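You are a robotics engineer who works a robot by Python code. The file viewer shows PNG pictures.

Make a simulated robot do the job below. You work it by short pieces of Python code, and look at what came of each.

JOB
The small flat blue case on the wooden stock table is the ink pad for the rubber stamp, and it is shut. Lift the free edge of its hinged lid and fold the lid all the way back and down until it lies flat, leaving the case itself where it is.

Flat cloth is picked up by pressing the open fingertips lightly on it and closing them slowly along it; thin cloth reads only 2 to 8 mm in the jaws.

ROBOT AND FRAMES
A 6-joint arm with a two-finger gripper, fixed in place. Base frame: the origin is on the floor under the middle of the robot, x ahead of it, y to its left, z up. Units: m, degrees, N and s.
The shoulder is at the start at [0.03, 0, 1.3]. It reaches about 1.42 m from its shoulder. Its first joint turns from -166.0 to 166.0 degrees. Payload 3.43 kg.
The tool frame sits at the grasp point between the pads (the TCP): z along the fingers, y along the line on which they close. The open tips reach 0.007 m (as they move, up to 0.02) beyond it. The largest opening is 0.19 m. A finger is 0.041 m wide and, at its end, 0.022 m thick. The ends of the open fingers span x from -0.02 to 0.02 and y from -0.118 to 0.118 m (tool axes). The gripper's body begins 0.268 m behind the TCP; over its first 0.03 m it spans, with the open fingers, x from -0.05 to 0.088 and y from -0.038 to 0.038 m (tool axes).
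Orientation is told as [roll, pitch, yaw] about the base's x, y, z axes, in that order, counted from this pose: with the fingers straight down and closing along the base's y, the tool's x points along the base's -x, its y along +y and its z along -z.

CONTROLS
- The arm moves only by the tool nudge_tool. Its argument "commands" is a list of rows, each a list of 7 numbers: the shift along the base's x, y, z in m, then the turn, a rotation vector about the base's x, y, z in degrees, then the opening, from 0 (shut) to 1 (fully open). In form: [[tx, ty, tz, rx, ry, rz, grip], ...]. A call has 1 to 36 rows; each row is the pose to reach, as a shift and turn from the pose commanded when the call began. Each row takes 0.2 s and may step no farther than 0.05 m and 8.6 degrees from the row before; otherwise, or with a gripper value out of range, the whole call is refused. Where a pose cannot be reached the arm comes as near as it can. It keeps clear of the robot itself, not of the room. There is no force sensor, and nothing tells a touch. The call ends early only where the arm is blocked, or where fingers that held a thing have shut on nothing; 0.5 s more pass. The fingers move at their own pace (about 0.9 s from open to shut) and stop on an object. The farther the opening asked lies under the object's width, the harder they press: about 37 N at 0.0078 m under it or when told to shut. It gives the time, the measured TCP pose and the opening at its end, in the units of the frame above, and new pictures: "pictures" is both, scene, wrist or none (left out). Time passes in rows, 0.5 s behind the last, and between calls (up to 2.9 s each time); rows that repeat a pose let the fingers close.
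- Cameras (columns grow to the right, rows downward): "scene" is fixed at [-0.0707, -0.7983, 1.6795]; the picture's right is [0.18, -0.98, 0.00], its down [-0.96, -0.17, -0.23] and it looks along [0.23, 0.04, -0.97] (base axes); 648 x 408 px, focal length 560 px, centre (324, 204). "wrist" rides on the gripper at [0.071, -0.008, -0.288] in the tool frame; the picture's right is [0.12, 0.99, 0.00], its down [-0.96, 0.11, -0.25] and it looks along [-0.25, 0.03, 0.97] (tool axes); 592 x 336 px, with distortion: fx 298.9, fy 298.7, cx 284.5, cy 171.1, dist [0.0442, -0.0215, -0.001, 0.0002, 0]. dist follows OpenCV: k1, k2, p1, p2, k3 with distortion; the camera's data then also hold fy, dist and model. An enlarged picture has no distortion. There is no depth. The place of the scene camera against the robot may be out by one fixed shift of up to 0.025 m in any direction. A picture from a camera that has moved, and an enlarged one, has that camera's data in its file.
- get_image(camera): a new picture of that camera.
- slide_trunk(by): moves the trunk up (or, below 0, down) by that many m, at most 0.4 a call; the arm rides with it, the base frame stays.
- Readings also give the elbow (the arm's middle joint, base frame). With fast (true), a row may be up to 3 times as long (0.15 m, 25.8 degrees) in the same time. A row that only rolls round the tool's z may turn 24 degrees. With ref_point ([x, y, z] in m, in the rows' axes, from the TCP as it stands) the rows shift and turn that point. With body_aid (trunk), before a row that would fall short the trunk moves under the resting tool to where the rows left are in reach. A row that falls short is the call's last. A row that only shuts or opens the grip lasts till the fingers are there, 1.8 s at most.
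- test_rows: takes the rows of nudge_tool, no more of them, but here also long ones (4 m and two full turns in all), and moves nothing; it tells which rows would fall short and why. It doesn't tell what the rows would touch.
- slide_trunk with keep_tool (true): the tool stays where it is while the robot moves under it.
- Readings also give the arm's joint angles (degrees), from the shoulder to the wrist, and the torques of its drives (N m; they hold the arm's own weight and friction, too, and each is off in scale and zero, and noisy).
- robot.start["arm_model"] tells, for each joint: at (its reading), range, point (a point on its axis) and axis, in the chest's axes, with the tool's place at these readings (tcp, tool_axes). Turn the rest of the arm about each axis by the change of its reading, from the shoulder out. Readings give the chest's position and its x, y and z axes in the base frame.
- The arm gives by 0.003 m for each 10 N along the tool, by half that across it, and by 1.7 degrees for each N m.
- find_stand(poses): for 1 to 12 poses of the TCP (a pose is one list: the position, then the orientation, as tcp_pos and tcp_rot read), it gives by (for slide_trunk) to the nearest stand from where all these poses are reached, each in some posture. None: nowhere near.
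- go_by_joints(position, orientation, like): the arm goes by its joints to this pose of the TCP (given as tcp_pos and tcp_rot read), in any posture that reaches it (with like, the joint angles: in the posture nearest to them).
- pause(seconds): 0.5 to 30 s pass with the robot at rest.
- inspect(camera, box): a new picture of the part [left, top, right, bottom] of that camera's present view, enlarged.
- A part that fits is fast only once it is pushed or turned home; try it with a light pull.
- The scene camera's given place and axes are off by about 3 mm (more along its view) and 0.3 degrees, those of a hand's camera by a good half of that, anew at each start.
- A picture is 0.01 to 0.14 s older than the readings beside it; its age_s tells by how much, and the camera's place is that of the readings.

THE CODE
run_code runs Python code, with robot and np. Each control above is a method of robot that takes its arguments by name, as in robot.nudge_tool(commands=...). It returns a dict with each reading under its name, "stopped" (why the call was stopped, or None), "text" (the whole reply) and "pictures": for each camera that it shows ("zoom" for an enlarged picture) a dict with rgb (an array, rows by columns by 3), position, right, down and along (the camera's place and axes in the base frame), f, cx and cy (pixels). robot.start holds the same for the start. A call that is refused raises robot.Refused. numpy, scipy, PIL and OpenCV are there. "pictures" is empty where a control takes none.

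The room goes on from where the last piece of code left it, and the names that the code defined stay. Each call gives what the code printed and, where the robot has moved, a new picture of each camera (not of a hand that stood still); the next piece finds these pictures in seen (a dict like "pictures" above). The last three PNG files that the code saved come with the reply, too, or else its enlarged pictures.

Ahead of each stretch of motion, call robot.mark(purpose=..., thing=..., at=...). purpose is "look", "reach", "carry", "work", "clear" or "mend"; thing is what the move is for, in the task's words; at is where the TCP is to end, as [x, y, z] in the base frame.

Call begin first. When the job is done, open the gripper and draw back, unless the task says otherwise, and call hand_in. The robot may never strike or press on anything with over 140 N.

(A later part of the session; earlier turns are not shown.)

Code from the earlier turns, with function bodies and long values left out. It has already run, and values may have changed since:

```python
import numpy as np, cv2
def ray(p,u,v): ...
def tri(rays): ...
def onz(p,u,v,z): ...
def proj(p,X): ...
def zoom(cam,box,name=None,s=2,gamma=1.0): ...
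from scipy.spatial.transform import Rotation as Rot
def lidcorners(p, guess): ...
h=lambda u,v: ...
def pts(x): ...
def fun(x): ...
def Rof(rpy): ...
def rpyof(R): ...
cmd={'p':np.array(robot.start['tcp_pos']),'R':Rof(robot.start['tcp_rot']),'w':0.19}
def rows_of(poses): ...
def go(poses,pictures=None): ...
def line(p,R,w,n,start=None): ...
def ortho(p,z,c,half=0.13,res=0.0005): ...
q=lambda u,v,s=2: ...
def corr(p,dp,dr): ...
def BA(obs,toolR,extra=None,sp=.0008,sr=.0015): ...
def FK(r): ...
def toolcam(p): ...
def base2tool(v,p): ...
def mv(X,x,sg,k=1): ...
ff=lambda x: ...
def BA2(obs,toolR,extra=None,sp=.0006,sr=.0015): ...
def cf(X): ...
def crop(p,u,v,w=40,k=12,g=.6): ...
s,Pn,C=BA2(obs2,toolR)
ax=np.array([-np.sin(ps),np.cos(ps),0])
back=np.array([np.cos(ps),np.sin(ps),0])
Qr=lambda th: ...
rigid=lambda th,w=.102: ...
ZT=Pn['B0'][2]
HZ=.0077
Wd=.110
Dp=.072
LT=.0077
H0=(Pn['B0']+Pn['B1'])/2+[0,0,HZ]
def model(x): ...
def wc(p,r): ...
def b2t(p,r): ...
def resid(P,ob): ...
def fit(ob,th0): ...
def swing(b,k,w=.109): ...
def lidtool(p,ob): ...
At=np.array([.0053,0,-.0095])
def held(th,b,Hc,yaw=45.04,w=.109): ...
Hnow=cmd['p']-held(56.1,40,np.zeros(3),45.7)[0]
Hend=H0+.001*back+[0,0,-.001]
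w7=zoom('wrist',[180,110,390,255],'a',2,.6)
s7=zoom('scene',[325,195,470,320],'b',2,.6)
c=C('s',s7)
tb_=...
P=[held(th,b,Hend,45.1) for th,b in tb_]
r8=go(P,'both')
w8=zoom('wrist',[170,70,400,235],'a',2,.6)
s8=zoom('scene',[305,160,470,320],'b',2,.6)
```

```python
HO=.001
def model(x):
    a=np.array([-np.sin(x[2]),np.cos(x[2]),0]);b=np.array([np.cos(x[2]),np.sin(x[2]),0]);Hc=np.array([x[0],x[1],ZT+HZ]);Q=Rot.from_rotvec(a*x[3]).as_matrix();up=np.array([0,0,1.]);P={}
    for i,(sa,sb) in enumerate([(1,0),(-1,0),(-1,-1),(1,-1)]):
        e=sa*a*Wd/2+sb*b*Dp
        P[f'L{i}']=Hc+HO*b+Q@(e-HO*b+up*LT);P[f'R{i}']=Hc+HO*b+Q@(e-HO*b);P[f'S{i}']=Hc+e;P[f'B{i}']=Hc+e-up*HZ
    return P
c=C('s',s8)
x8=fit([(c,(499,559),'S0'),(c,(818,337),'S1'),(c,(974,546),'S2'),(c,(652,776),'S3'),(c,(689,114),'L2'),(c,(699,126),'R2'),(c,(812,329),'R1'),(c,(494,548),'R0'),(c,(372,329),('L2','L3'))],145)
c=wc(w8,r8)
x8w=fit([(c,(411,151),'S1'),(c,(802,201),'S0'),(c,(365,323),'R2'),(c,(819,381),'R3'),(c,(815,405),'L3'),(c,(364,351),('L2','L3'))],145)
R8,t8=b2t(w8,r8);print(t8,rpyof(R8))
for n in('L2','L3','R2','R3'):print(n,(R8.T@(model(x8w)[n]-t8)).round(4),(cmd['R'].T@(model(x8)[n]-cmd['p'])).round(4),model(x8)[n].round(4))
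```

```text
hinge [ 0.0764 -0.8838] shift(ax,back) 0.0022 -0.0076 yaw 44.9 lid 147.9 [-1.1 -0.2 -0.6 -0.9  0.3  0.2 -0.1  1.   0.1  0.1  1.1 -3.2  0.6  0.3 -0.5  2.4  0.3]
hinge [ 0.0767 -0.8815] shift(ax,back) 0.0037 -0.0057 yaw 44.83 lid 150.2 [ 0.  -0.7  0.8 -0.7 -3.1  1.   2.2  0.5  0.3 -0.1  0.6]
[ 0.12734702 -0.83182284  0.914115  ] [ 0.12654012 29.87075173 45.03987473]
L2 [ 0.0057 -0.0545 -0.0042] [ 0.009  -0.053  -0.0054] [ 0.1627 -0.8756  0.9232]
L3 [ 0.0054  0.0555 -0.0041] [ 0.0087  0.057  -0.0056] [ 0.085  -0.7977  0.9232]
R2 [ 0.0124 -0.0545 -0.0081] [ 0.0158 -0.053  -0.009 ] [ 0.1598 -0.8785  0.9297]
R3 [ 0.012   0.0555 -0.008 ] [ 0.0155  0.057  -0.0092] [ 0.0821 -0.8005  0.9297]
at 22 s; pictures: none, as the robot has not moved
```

```python
d=0.0076*back-0.0022*ax;p0=cmd['p'].copy();Ra=cmd['R'].copy()
robot.mark(purpose='mend',thing='ink pad case',at=(p0+d).tolist())
r9=go([(p0+d*k,Ra,.1058) for k in (0.03,.3,.7,1)])
x9=np.array([H0[0],H0[1],np.radians(45),np.radians(148)])
def rimB(x,th):
    m=model(np.r_[x[:3],np.radians(th)]);return (m['R2']+m['R3'])/2
Rv=Rof([0,0,45]);top=rimB(x9,148)+[0,0,.028]-.001*back;print(top)
p1=cmd['p'].copy()
L=line(top,Rv,.125,7)
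ws=[.126,.126,.126,.126,.126,.118,.085]
robot.mark(purpose='reach',thing='free edge of the ink pad lid',at=top.tolist())
r10=go([(p1,Ra,.126)]+[(p,R,w) for (p,R,_),w in zip(L,ws)]+[(top,Rv,.05)],'both')
w10=zoom('wrist',[170,40,400,215],'a',2,.6)
s10=zoom('scene',[305,160,470,320],'b',2,.6)
```

```text
time: 23.8
tcp_pos: [0.1355, -0.8284, 0.9131]
tcp_rot: [0.2, 29.9, 44.9]
gripper_width: 0.1097
joint angles: [69.8, 51.1, 0.0, 98.6, -60.2, 31.5, -61.9]
joint torques: [-0.11, -48.91, -0.3, -11.14, -0.73, 0.86, -0.05]
elbow: [0.1947, -0.4424, 1.6222]
joints allow a turn about the tool's z of: [230.0, -110.0]
trunk travel left (down, up): [-0.277, 0.163]
chest position: [0.0009, 0.0002, 1.3003]
chest axes: [[1.0, 0.0, -0.0005], [0.0, 1.0, 0.0], [0.0005, 0.0, 1.0]]
cmd [ 0.1356 -0.8307  0.914 ] [-0.  30.  45.1] 0.1058
[ 0.12709524 -0.83626476  0.95754925]
time: 26.7
tcp_pos: [0.1253, -0.8352, 0.9585]
tcp_rot: [0.1, -0.1, 45.0]
gripper_width: 0.0498
joint angles: [83.5, 52.4, 0.0, 76.9, 0.1, 50.7, -128.6]
joint torques: [-2.84, -51.0, 0.9, -13.29, -0.16, 0.39, -0.22]
elbow: [0.0864, -0.4739, 1.6104]
joints allow a turn about the tool's z of: [300.0, -40.0]
trunk travel left (down, up): [-0.277, 0.163]
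chest position: [0.0003, -0.0, 1.3003]
chest axes: [[1.0, 0.0, -0.0001], [0.0, 1.0, 0.0001], [0.0001, -0.0001, 1.0]]
cmd [ 0.1271 -0.8363  0.9575] [ 0.  0. 45.] 0.05
at 27 s; pictures: scene, wrist, a.png, b.png
```

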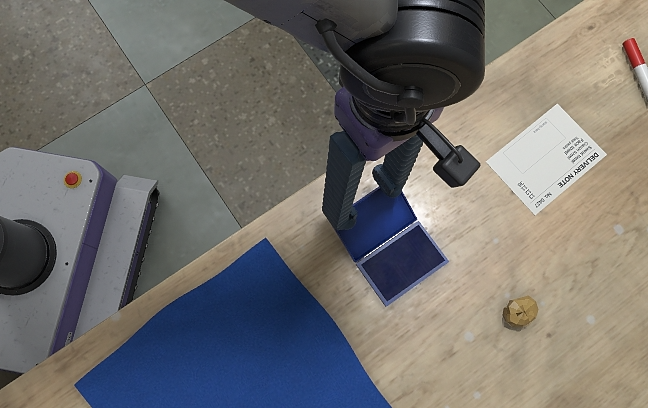

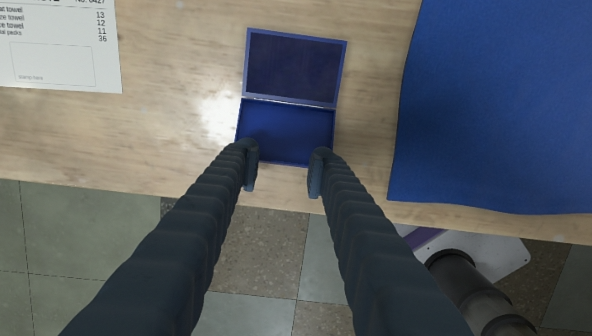

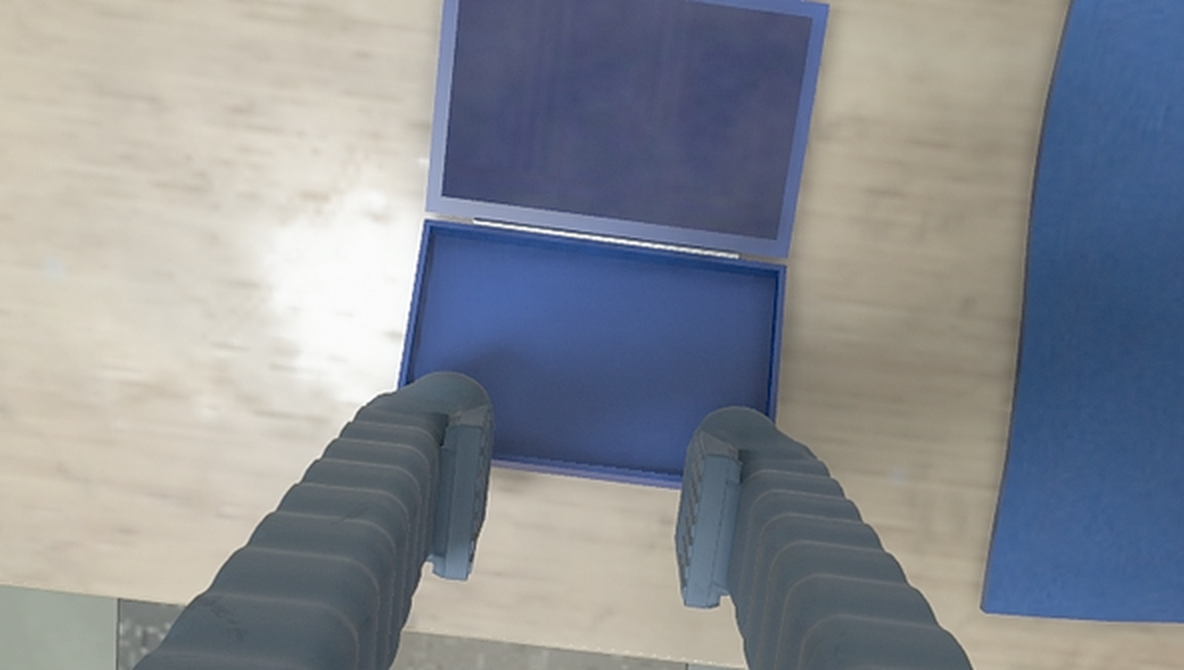

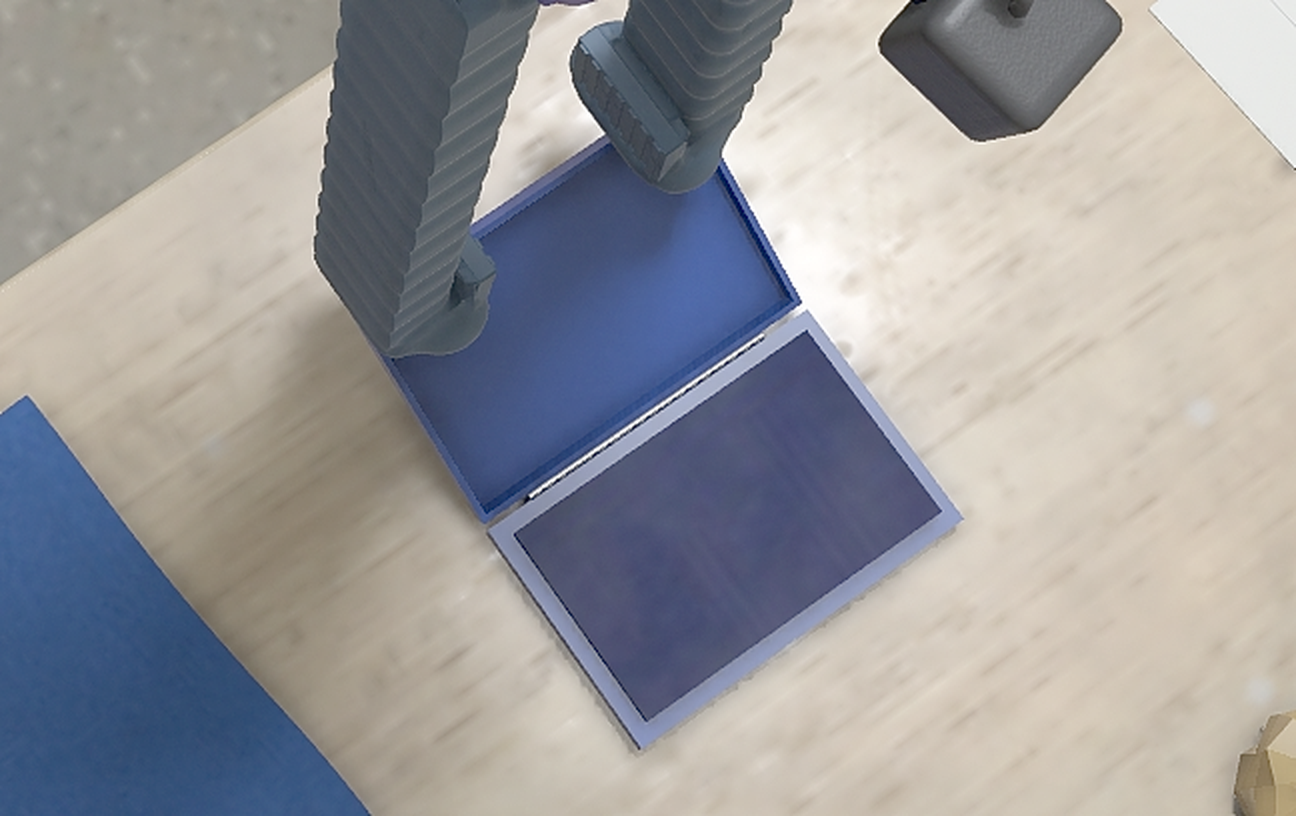

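```python
c=C('s',s10)
x10=fit([(c,(488,531),'S0'),(c,(807,310),'S1'),(c,(964,518),'S2'),(c,(641,748),'S3'),(c,(802,302),'R1'),(c,(483,520),'R0'),(c,(474,223),('L2','L3')),(c,(605,136),('L2','L3')),(c,(724,157),('R1','R2'))],148)
assert abs(np.degrees(x10[3])-148)<4 and np.linalg.norm(x10[:2]-H0[:2])<.003
P=[(rimB(x10,th)-.001*back+[0,0,dz],Rv,.05) for th,dz in[(148,.024),(149,.0195),(154,.0195),(160,.0195),(166,.0195),(171.5,.0195),(176,.0195),(179,.019),(180,.018)]]
robot.mark(purpose='work',thing='ink pad lid',at=P[-1][0].tolist())
r11=go(P,'both')
w11=zoom('wrist',[170,0,400,200],'a',2,.6)
s11=zoom('scene',[305,160,470,320],'b',2,.6)
```

```text
hinge [ 0.0838 -0.8799] shift(ax,back) -0.0003 0.0004 yaw 44.75 lid 149.2 [-0.6 -0.8  0.  -1.  -0.1  0.3 -0.1  0.1  0.7  0.1  0.   1.8  0.1 -0.4 -0.4]
time: 29.1
tcp_pos: [0.1334, -0.826, 0.9081]
tcp_rot: [0.1, -0.1, 45.0]
gripper_width: 0.0498
joint angles: [82.9, 54.9, 0.0, 79.0, 0.1, 46.1, -128.0]
joint torques: [-1.15, -51.82, 0.27, -11.9, -0.4, 0.48, -0.01]
elbow: [0.0919, -0.4898, 1.5898]
joints allow a turn about the tool's z of: [300.0, -40.0]
trunk travel left (down, up): [-0.277, 0.163]
chest position: [0.0005, -0.0, 1.3003]
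chest axes: [[1.0, 0.0, -0.0002], [0.0, 1.0, 0.0002], [0.0002, -0.0002, 1.0]]
cmd [ 0.1356 -0.8286  0.9089] [ 0.  0. 45.] 0.05
at 29 s; pictures: scene, wrist, a.png, b.png
```

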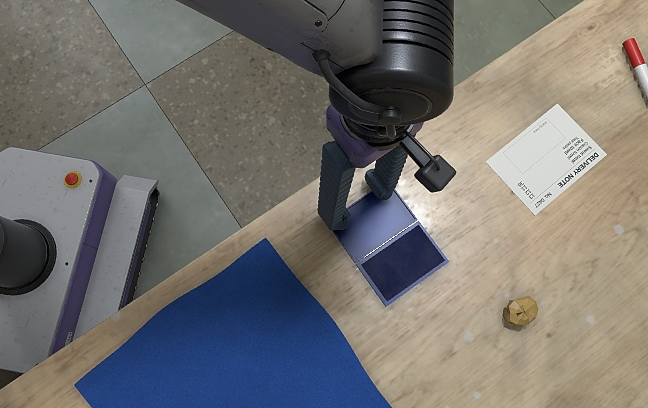

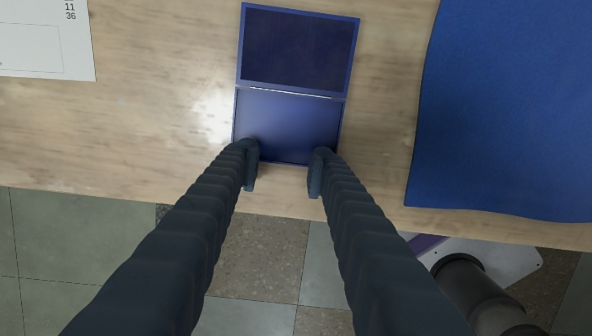

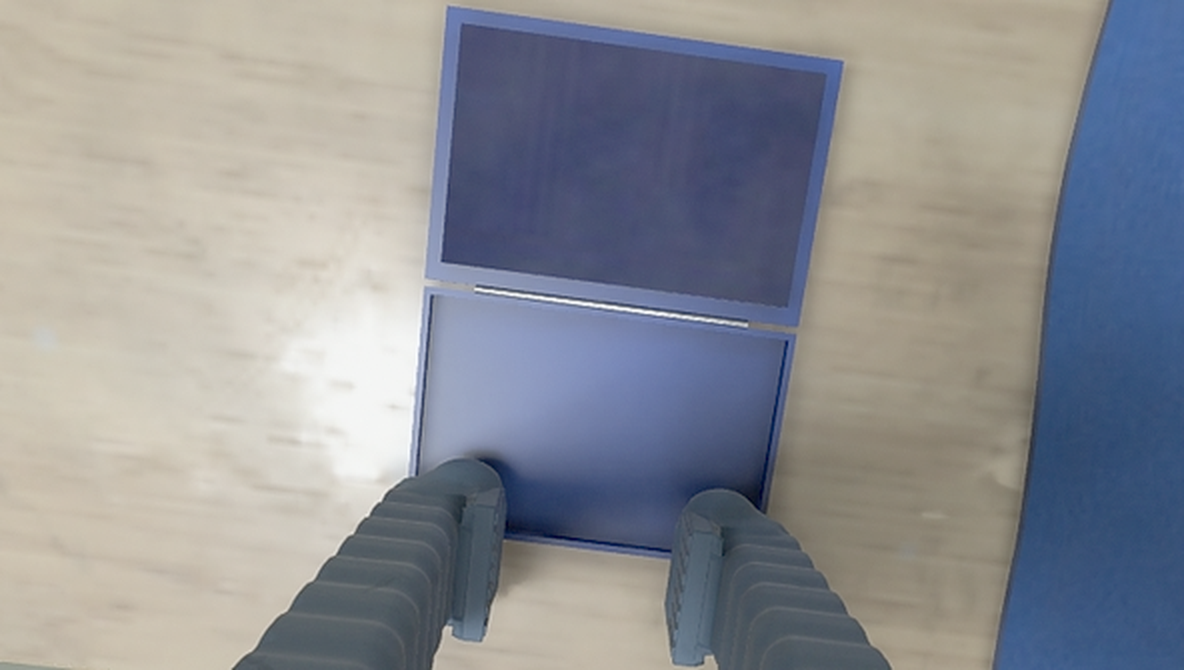

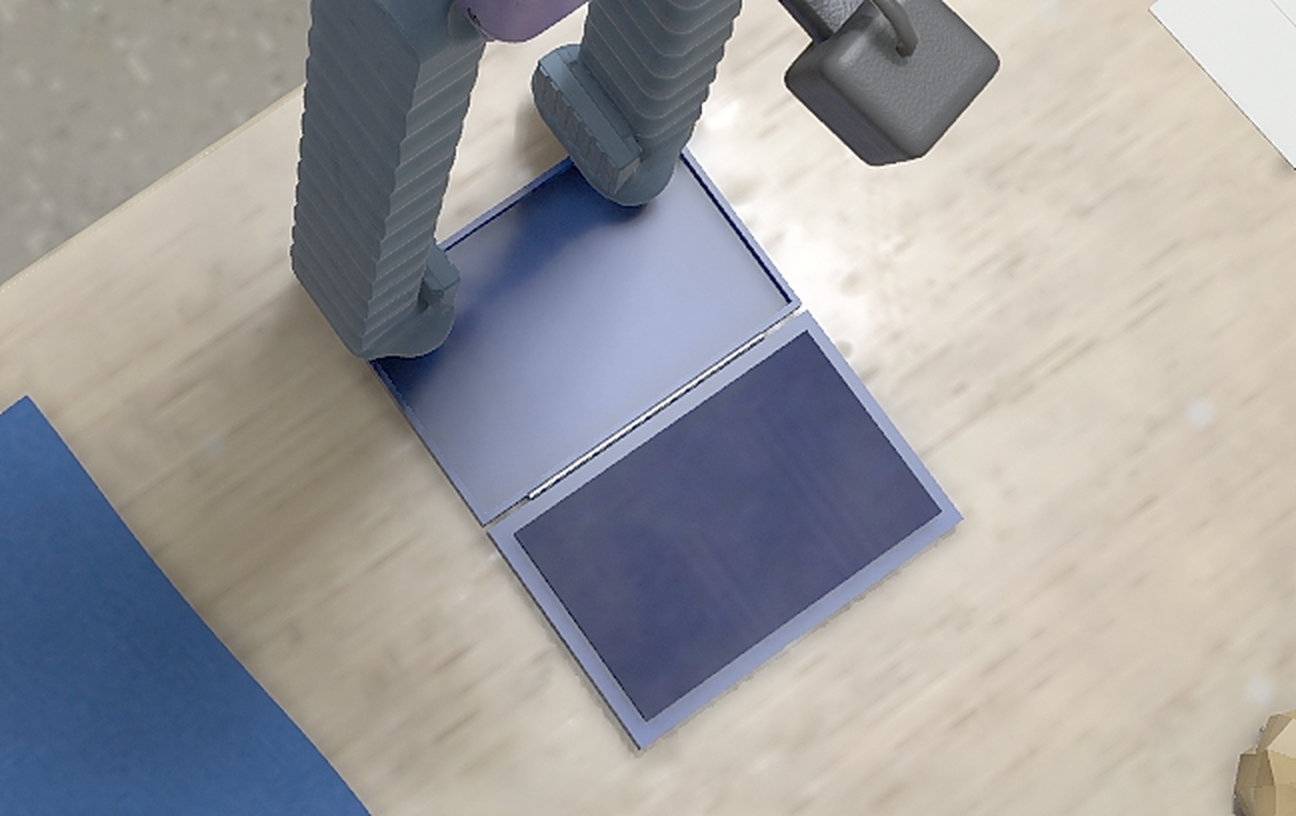

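```python
from scipy.ndimage import map_coordinates
def edgepts(p,Xa,Xb,cen,lo,hi,rng=4):
    im=p['rgb'].astype(float);g=im[...,2]-im[...,0]
    a,b,cn=proj(p,[Xa,Xb,cen]);t=(b-a)/np.linalg.norm(b-a);n=np.array([-t[1],t[0]])
    if n@(cn-a)>0:n=-n
    out=[]
    for s_ in np.linspace(lo,hi,40):
        u=a+(b-a)*s_;ks=np.arange(-rng,rng+.01,.25);v=map_coordinates(g,[u[1]+ks*n[1],u[0]+ks*n[0]],order=1)
        d=np.clip(-np.diff(v),0,None)**3;out.append(u+n*((ks[:-1]+.125)*d).sum()/d.sum())
    return np.array(out)
def angle(p,x,hi):
    m=model(np.r_[x[:3],np.pi]);cen=(m['S0']+m['S1'])/2;res={}
    for nm,k,h_ in(('base','S',.93),('lid','R',hi)):
        N=[]
        for i,j in((0,3),(1,2)):
            E=edgepts(p,m[f'{k}{i}'],m[f'{k}{j}'],cen,.06,h_);D=np.array([ray(p,*e)[1] for e in E]);N.append(np.linalg.svd(D)[2][2])
        d=np.cross(*N);d/=np.linalg.norm(d);d*=np.sign(d@back);res[nm]=round(np.degrees(np.arcsin(d[2])),1)
        a=np.array([-np.sin(x[2]),np.cos(x[2]),0]);d=np.cross(N[1],a);d/=np.linalg.norm(d);d*=np.sign(d@back);res[nm+'_far_edge']=round(np.degrees(np.arcsin(d[2])),1)
    return res
c=wc(w11,r11)
x11w=fit([(c,(425,277),'S1'),(c,(798,326),'S0'),(c,(448,6),'S2'),(c,(844,61),'S3'),(c,(425,286),'R1'),(c,(796,335),'R0'),(c,(409,474),('R1','R2')),(c,(767,511),('R0','R3')),(c,(590,550),('R2','R3'))],178)
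print(angle(c,x11w,.7))
s11b=zoom('scene',[362,190,475,275],'a',2,.7)
print(angle(C('s',s11),x10,.65))
c=C('s',s11b);m=model(np.r_[x10[:3],np.pi]);cen=(m['S0']+m['S1'])/2
for k,h_ in(('S',.93),('R',.68)):
    E=edgepts(c,m[k+'1'],m[k+'2'],cen,.06,h_);X=np.array([onz(c,*e,ZT+HZ) for e in E])-H0
    print(k,np.polyfit(X@back,X@ax,1))
o=c['position']-m['S1'];print('lateral per height',o@ax/o[2])
```

```text
hinge [ 0.0838 -0.8792] shift(ax,back) 0.0003 0.0009 yaw 44.82 lid 180.0 [-0.3  0.8  0.4  0.8 -0.6 -0.5  0.6 -0.2 -0.6 -0.2  0.8 -0.3 -0.3 -0.   0.2]
{'base': np.float64(0.2), 'base_far_edge': np.float64(-0.2), 'lid': np.float64(0.4), 'lid_far_edge': np.float64(0.5)}
{'base': np.float64(-0.4), 'base_far_edge': np.float64(-0.6), 'lid': np.float64(0.8), 'lid_far_edge': np.float64(0.5)}
S [-0.00393582 -0.05515076]
R [-0.00744845 -0.05506619]
lateral per height 0.2636232992681751
at 29 s; pictures: a.png
```

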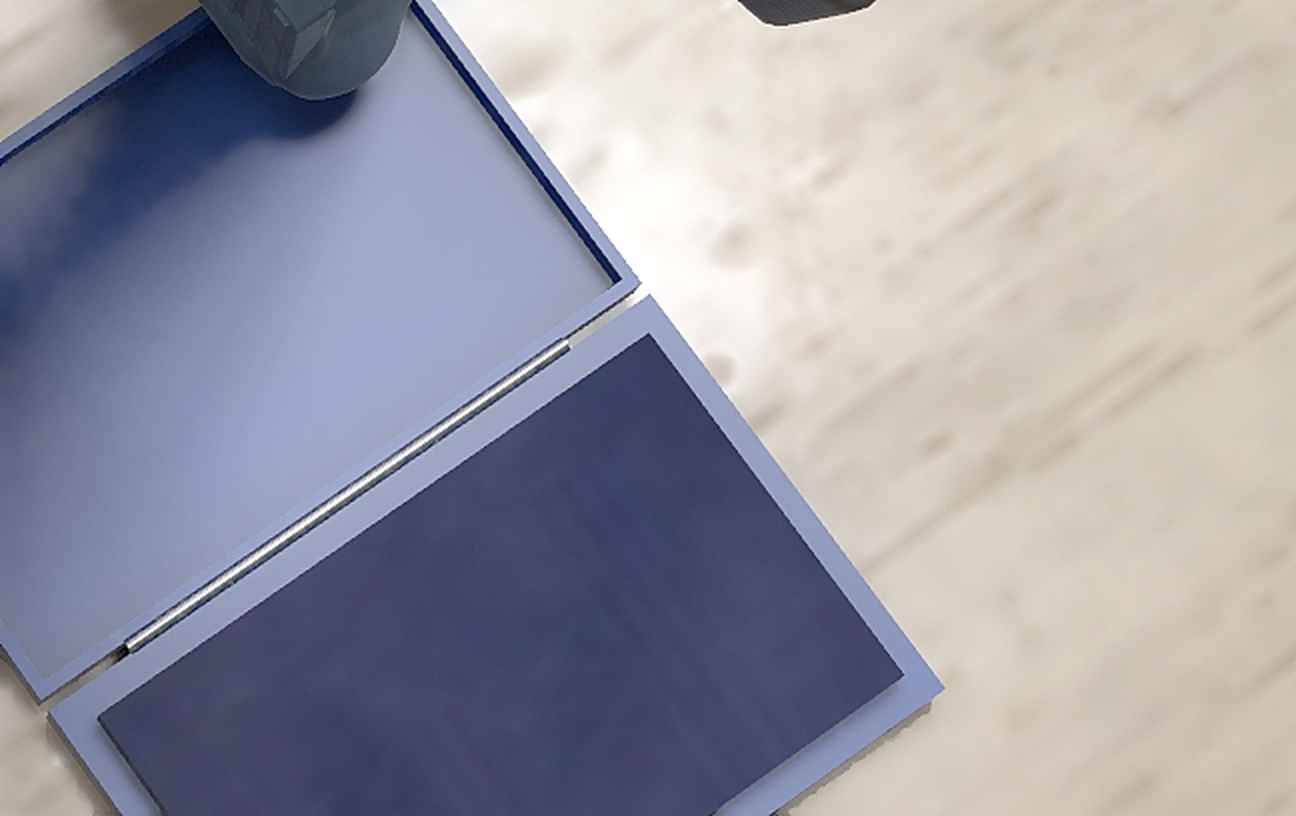

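```python
end=cmd['p']+[0.01,0.04,0.15]
robot.mark(purpose='clear',thing='ink pad lid',at=end.tolist())
L=line(end,Rv,.19,8);ws=[.05,.05,.07,.10,.135,.165,.19,.19]
r12=go([(p,R,w) for (p,R,_),w in zip(L,ws)],'both')
s12=zoom('scene',[305,160,470,320],'b',2,.7)
u=proj(r12['pictures']['wrist'],[H0])[0];print(u)
w12=zoom('wrist',[int(u[0]-100),max(0,int(u[1]-68)),int(u[0]+100),int(u[1]+62)],'a',2,.7)
print(angle(C('s',s12),x10,.65),angle(wc(w12,r12),x11w,.93))
```

```text
time: 31.3
tcp_pos: [0.1444, -0.7874, 1.059]
tcp_rot: [0.2, 0.0, 45.0]
gripper_width: 0.1901
joint angles: [81.7, 42.9, 0.0, 82.5, -0.1, 55.0, -126.6]
joint torques: [-1.67, -45.47, -0.01, -14.08, -0.34, 0.42, -0.28]
elbow: [0.0904, -0.4162, 1.688]
joints allow a turn about the tool's z of: [300.0, -40.0]
trunk travel left (down, up): [-0.277, 0.163]
chest position: [0.0005, -0.0, 1.3003]
chest axes: [[1.0, 0.0, -0.0003], [0.0, 1.0, 0.0001], [0.0003, -0.0001, 1.0]]
cmd [ 0.1456 -0.7886  1.0589] [ 0.  0. 45.] 0.19
[276.2578509   65.87005646]
{'base': np.float64(-0.3), 'base_far_edge': np.float64(-0.5), 'lid': np.float64(0.9), 'lid_far_edge': np.float64(0.3)} {'base': np.float64(0.0), 'base_far_edge': np.float64(-0.4), 'lid': np.float64(0.1), 'lid_far_edge': np.float64(-0.3)}
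at 31 s; pictures: scene, wrist, b.png, a.png
```

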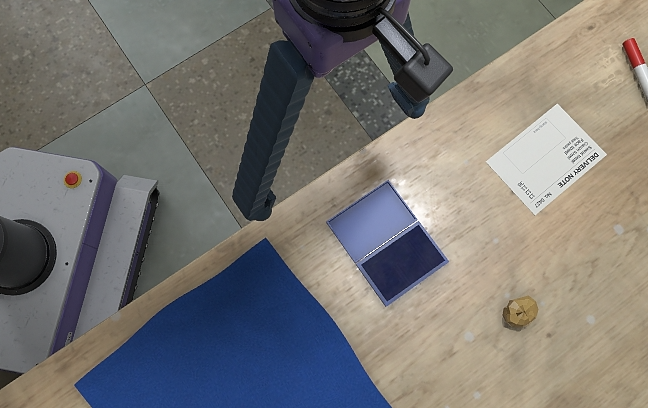

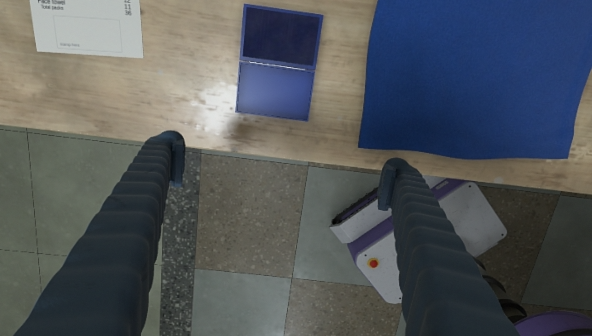

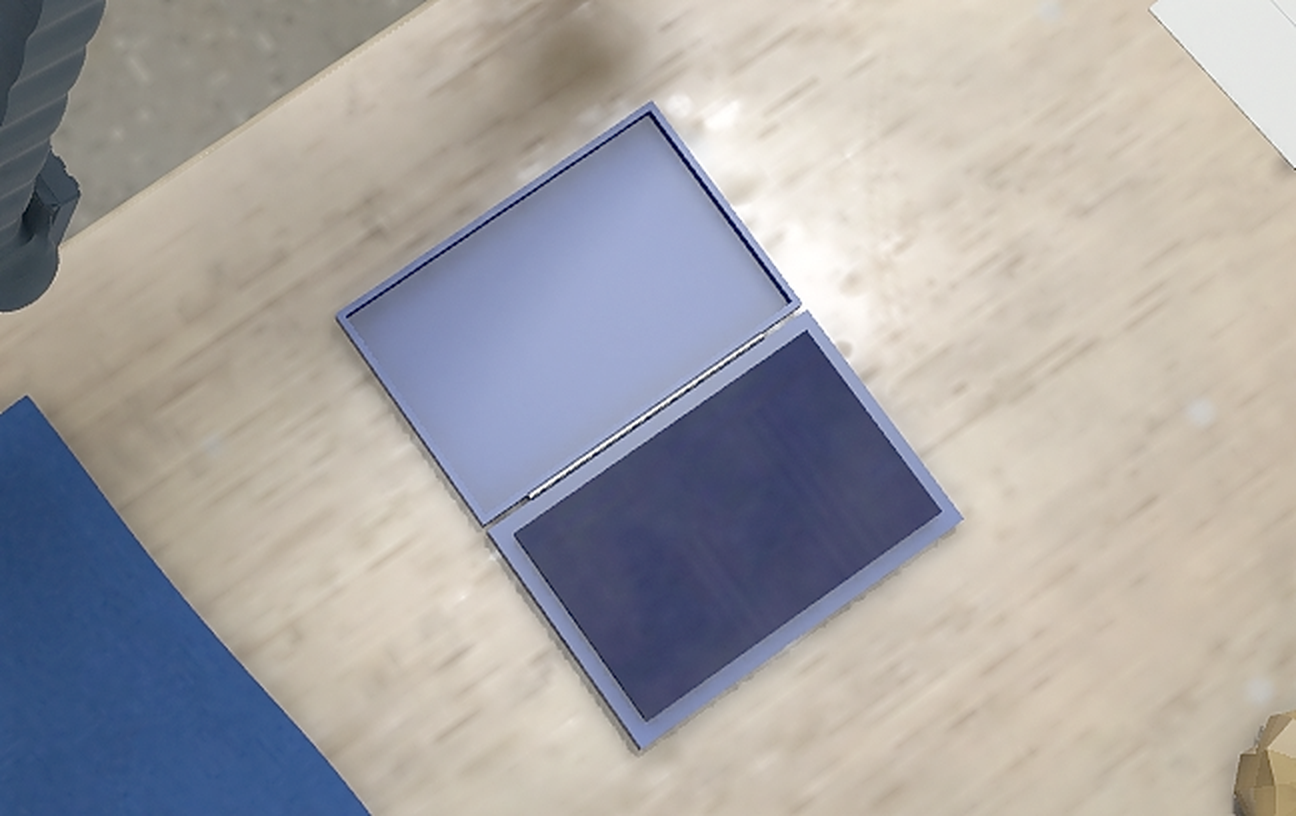

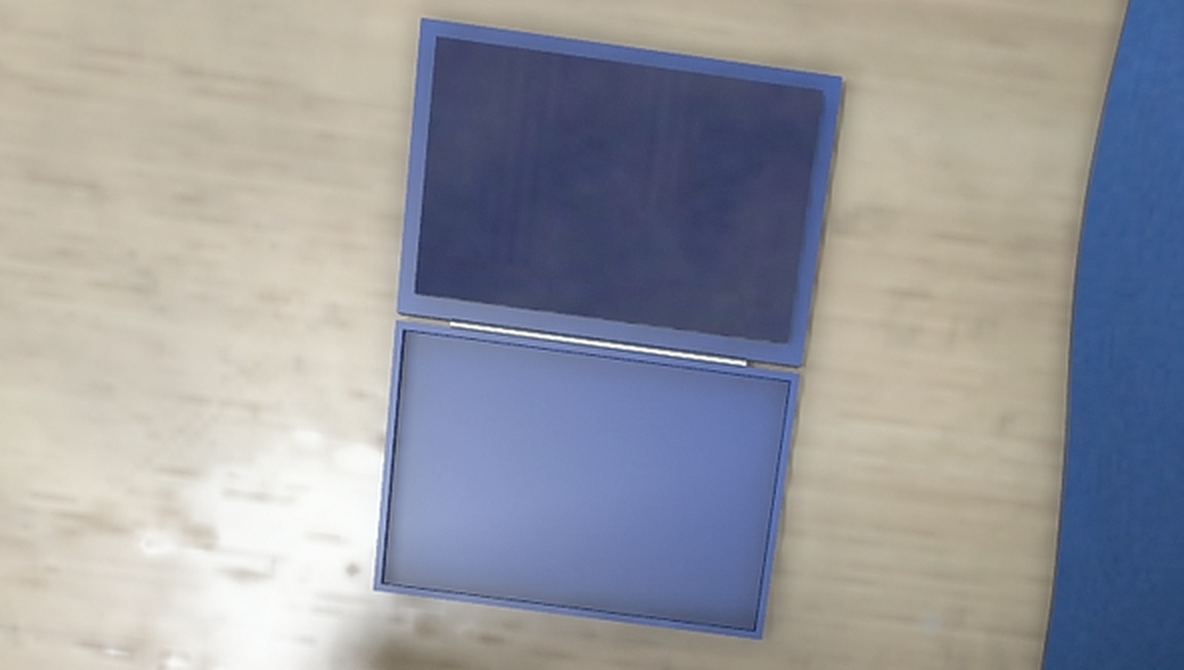

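Request:
hand_in()

```text
Handed in.
```

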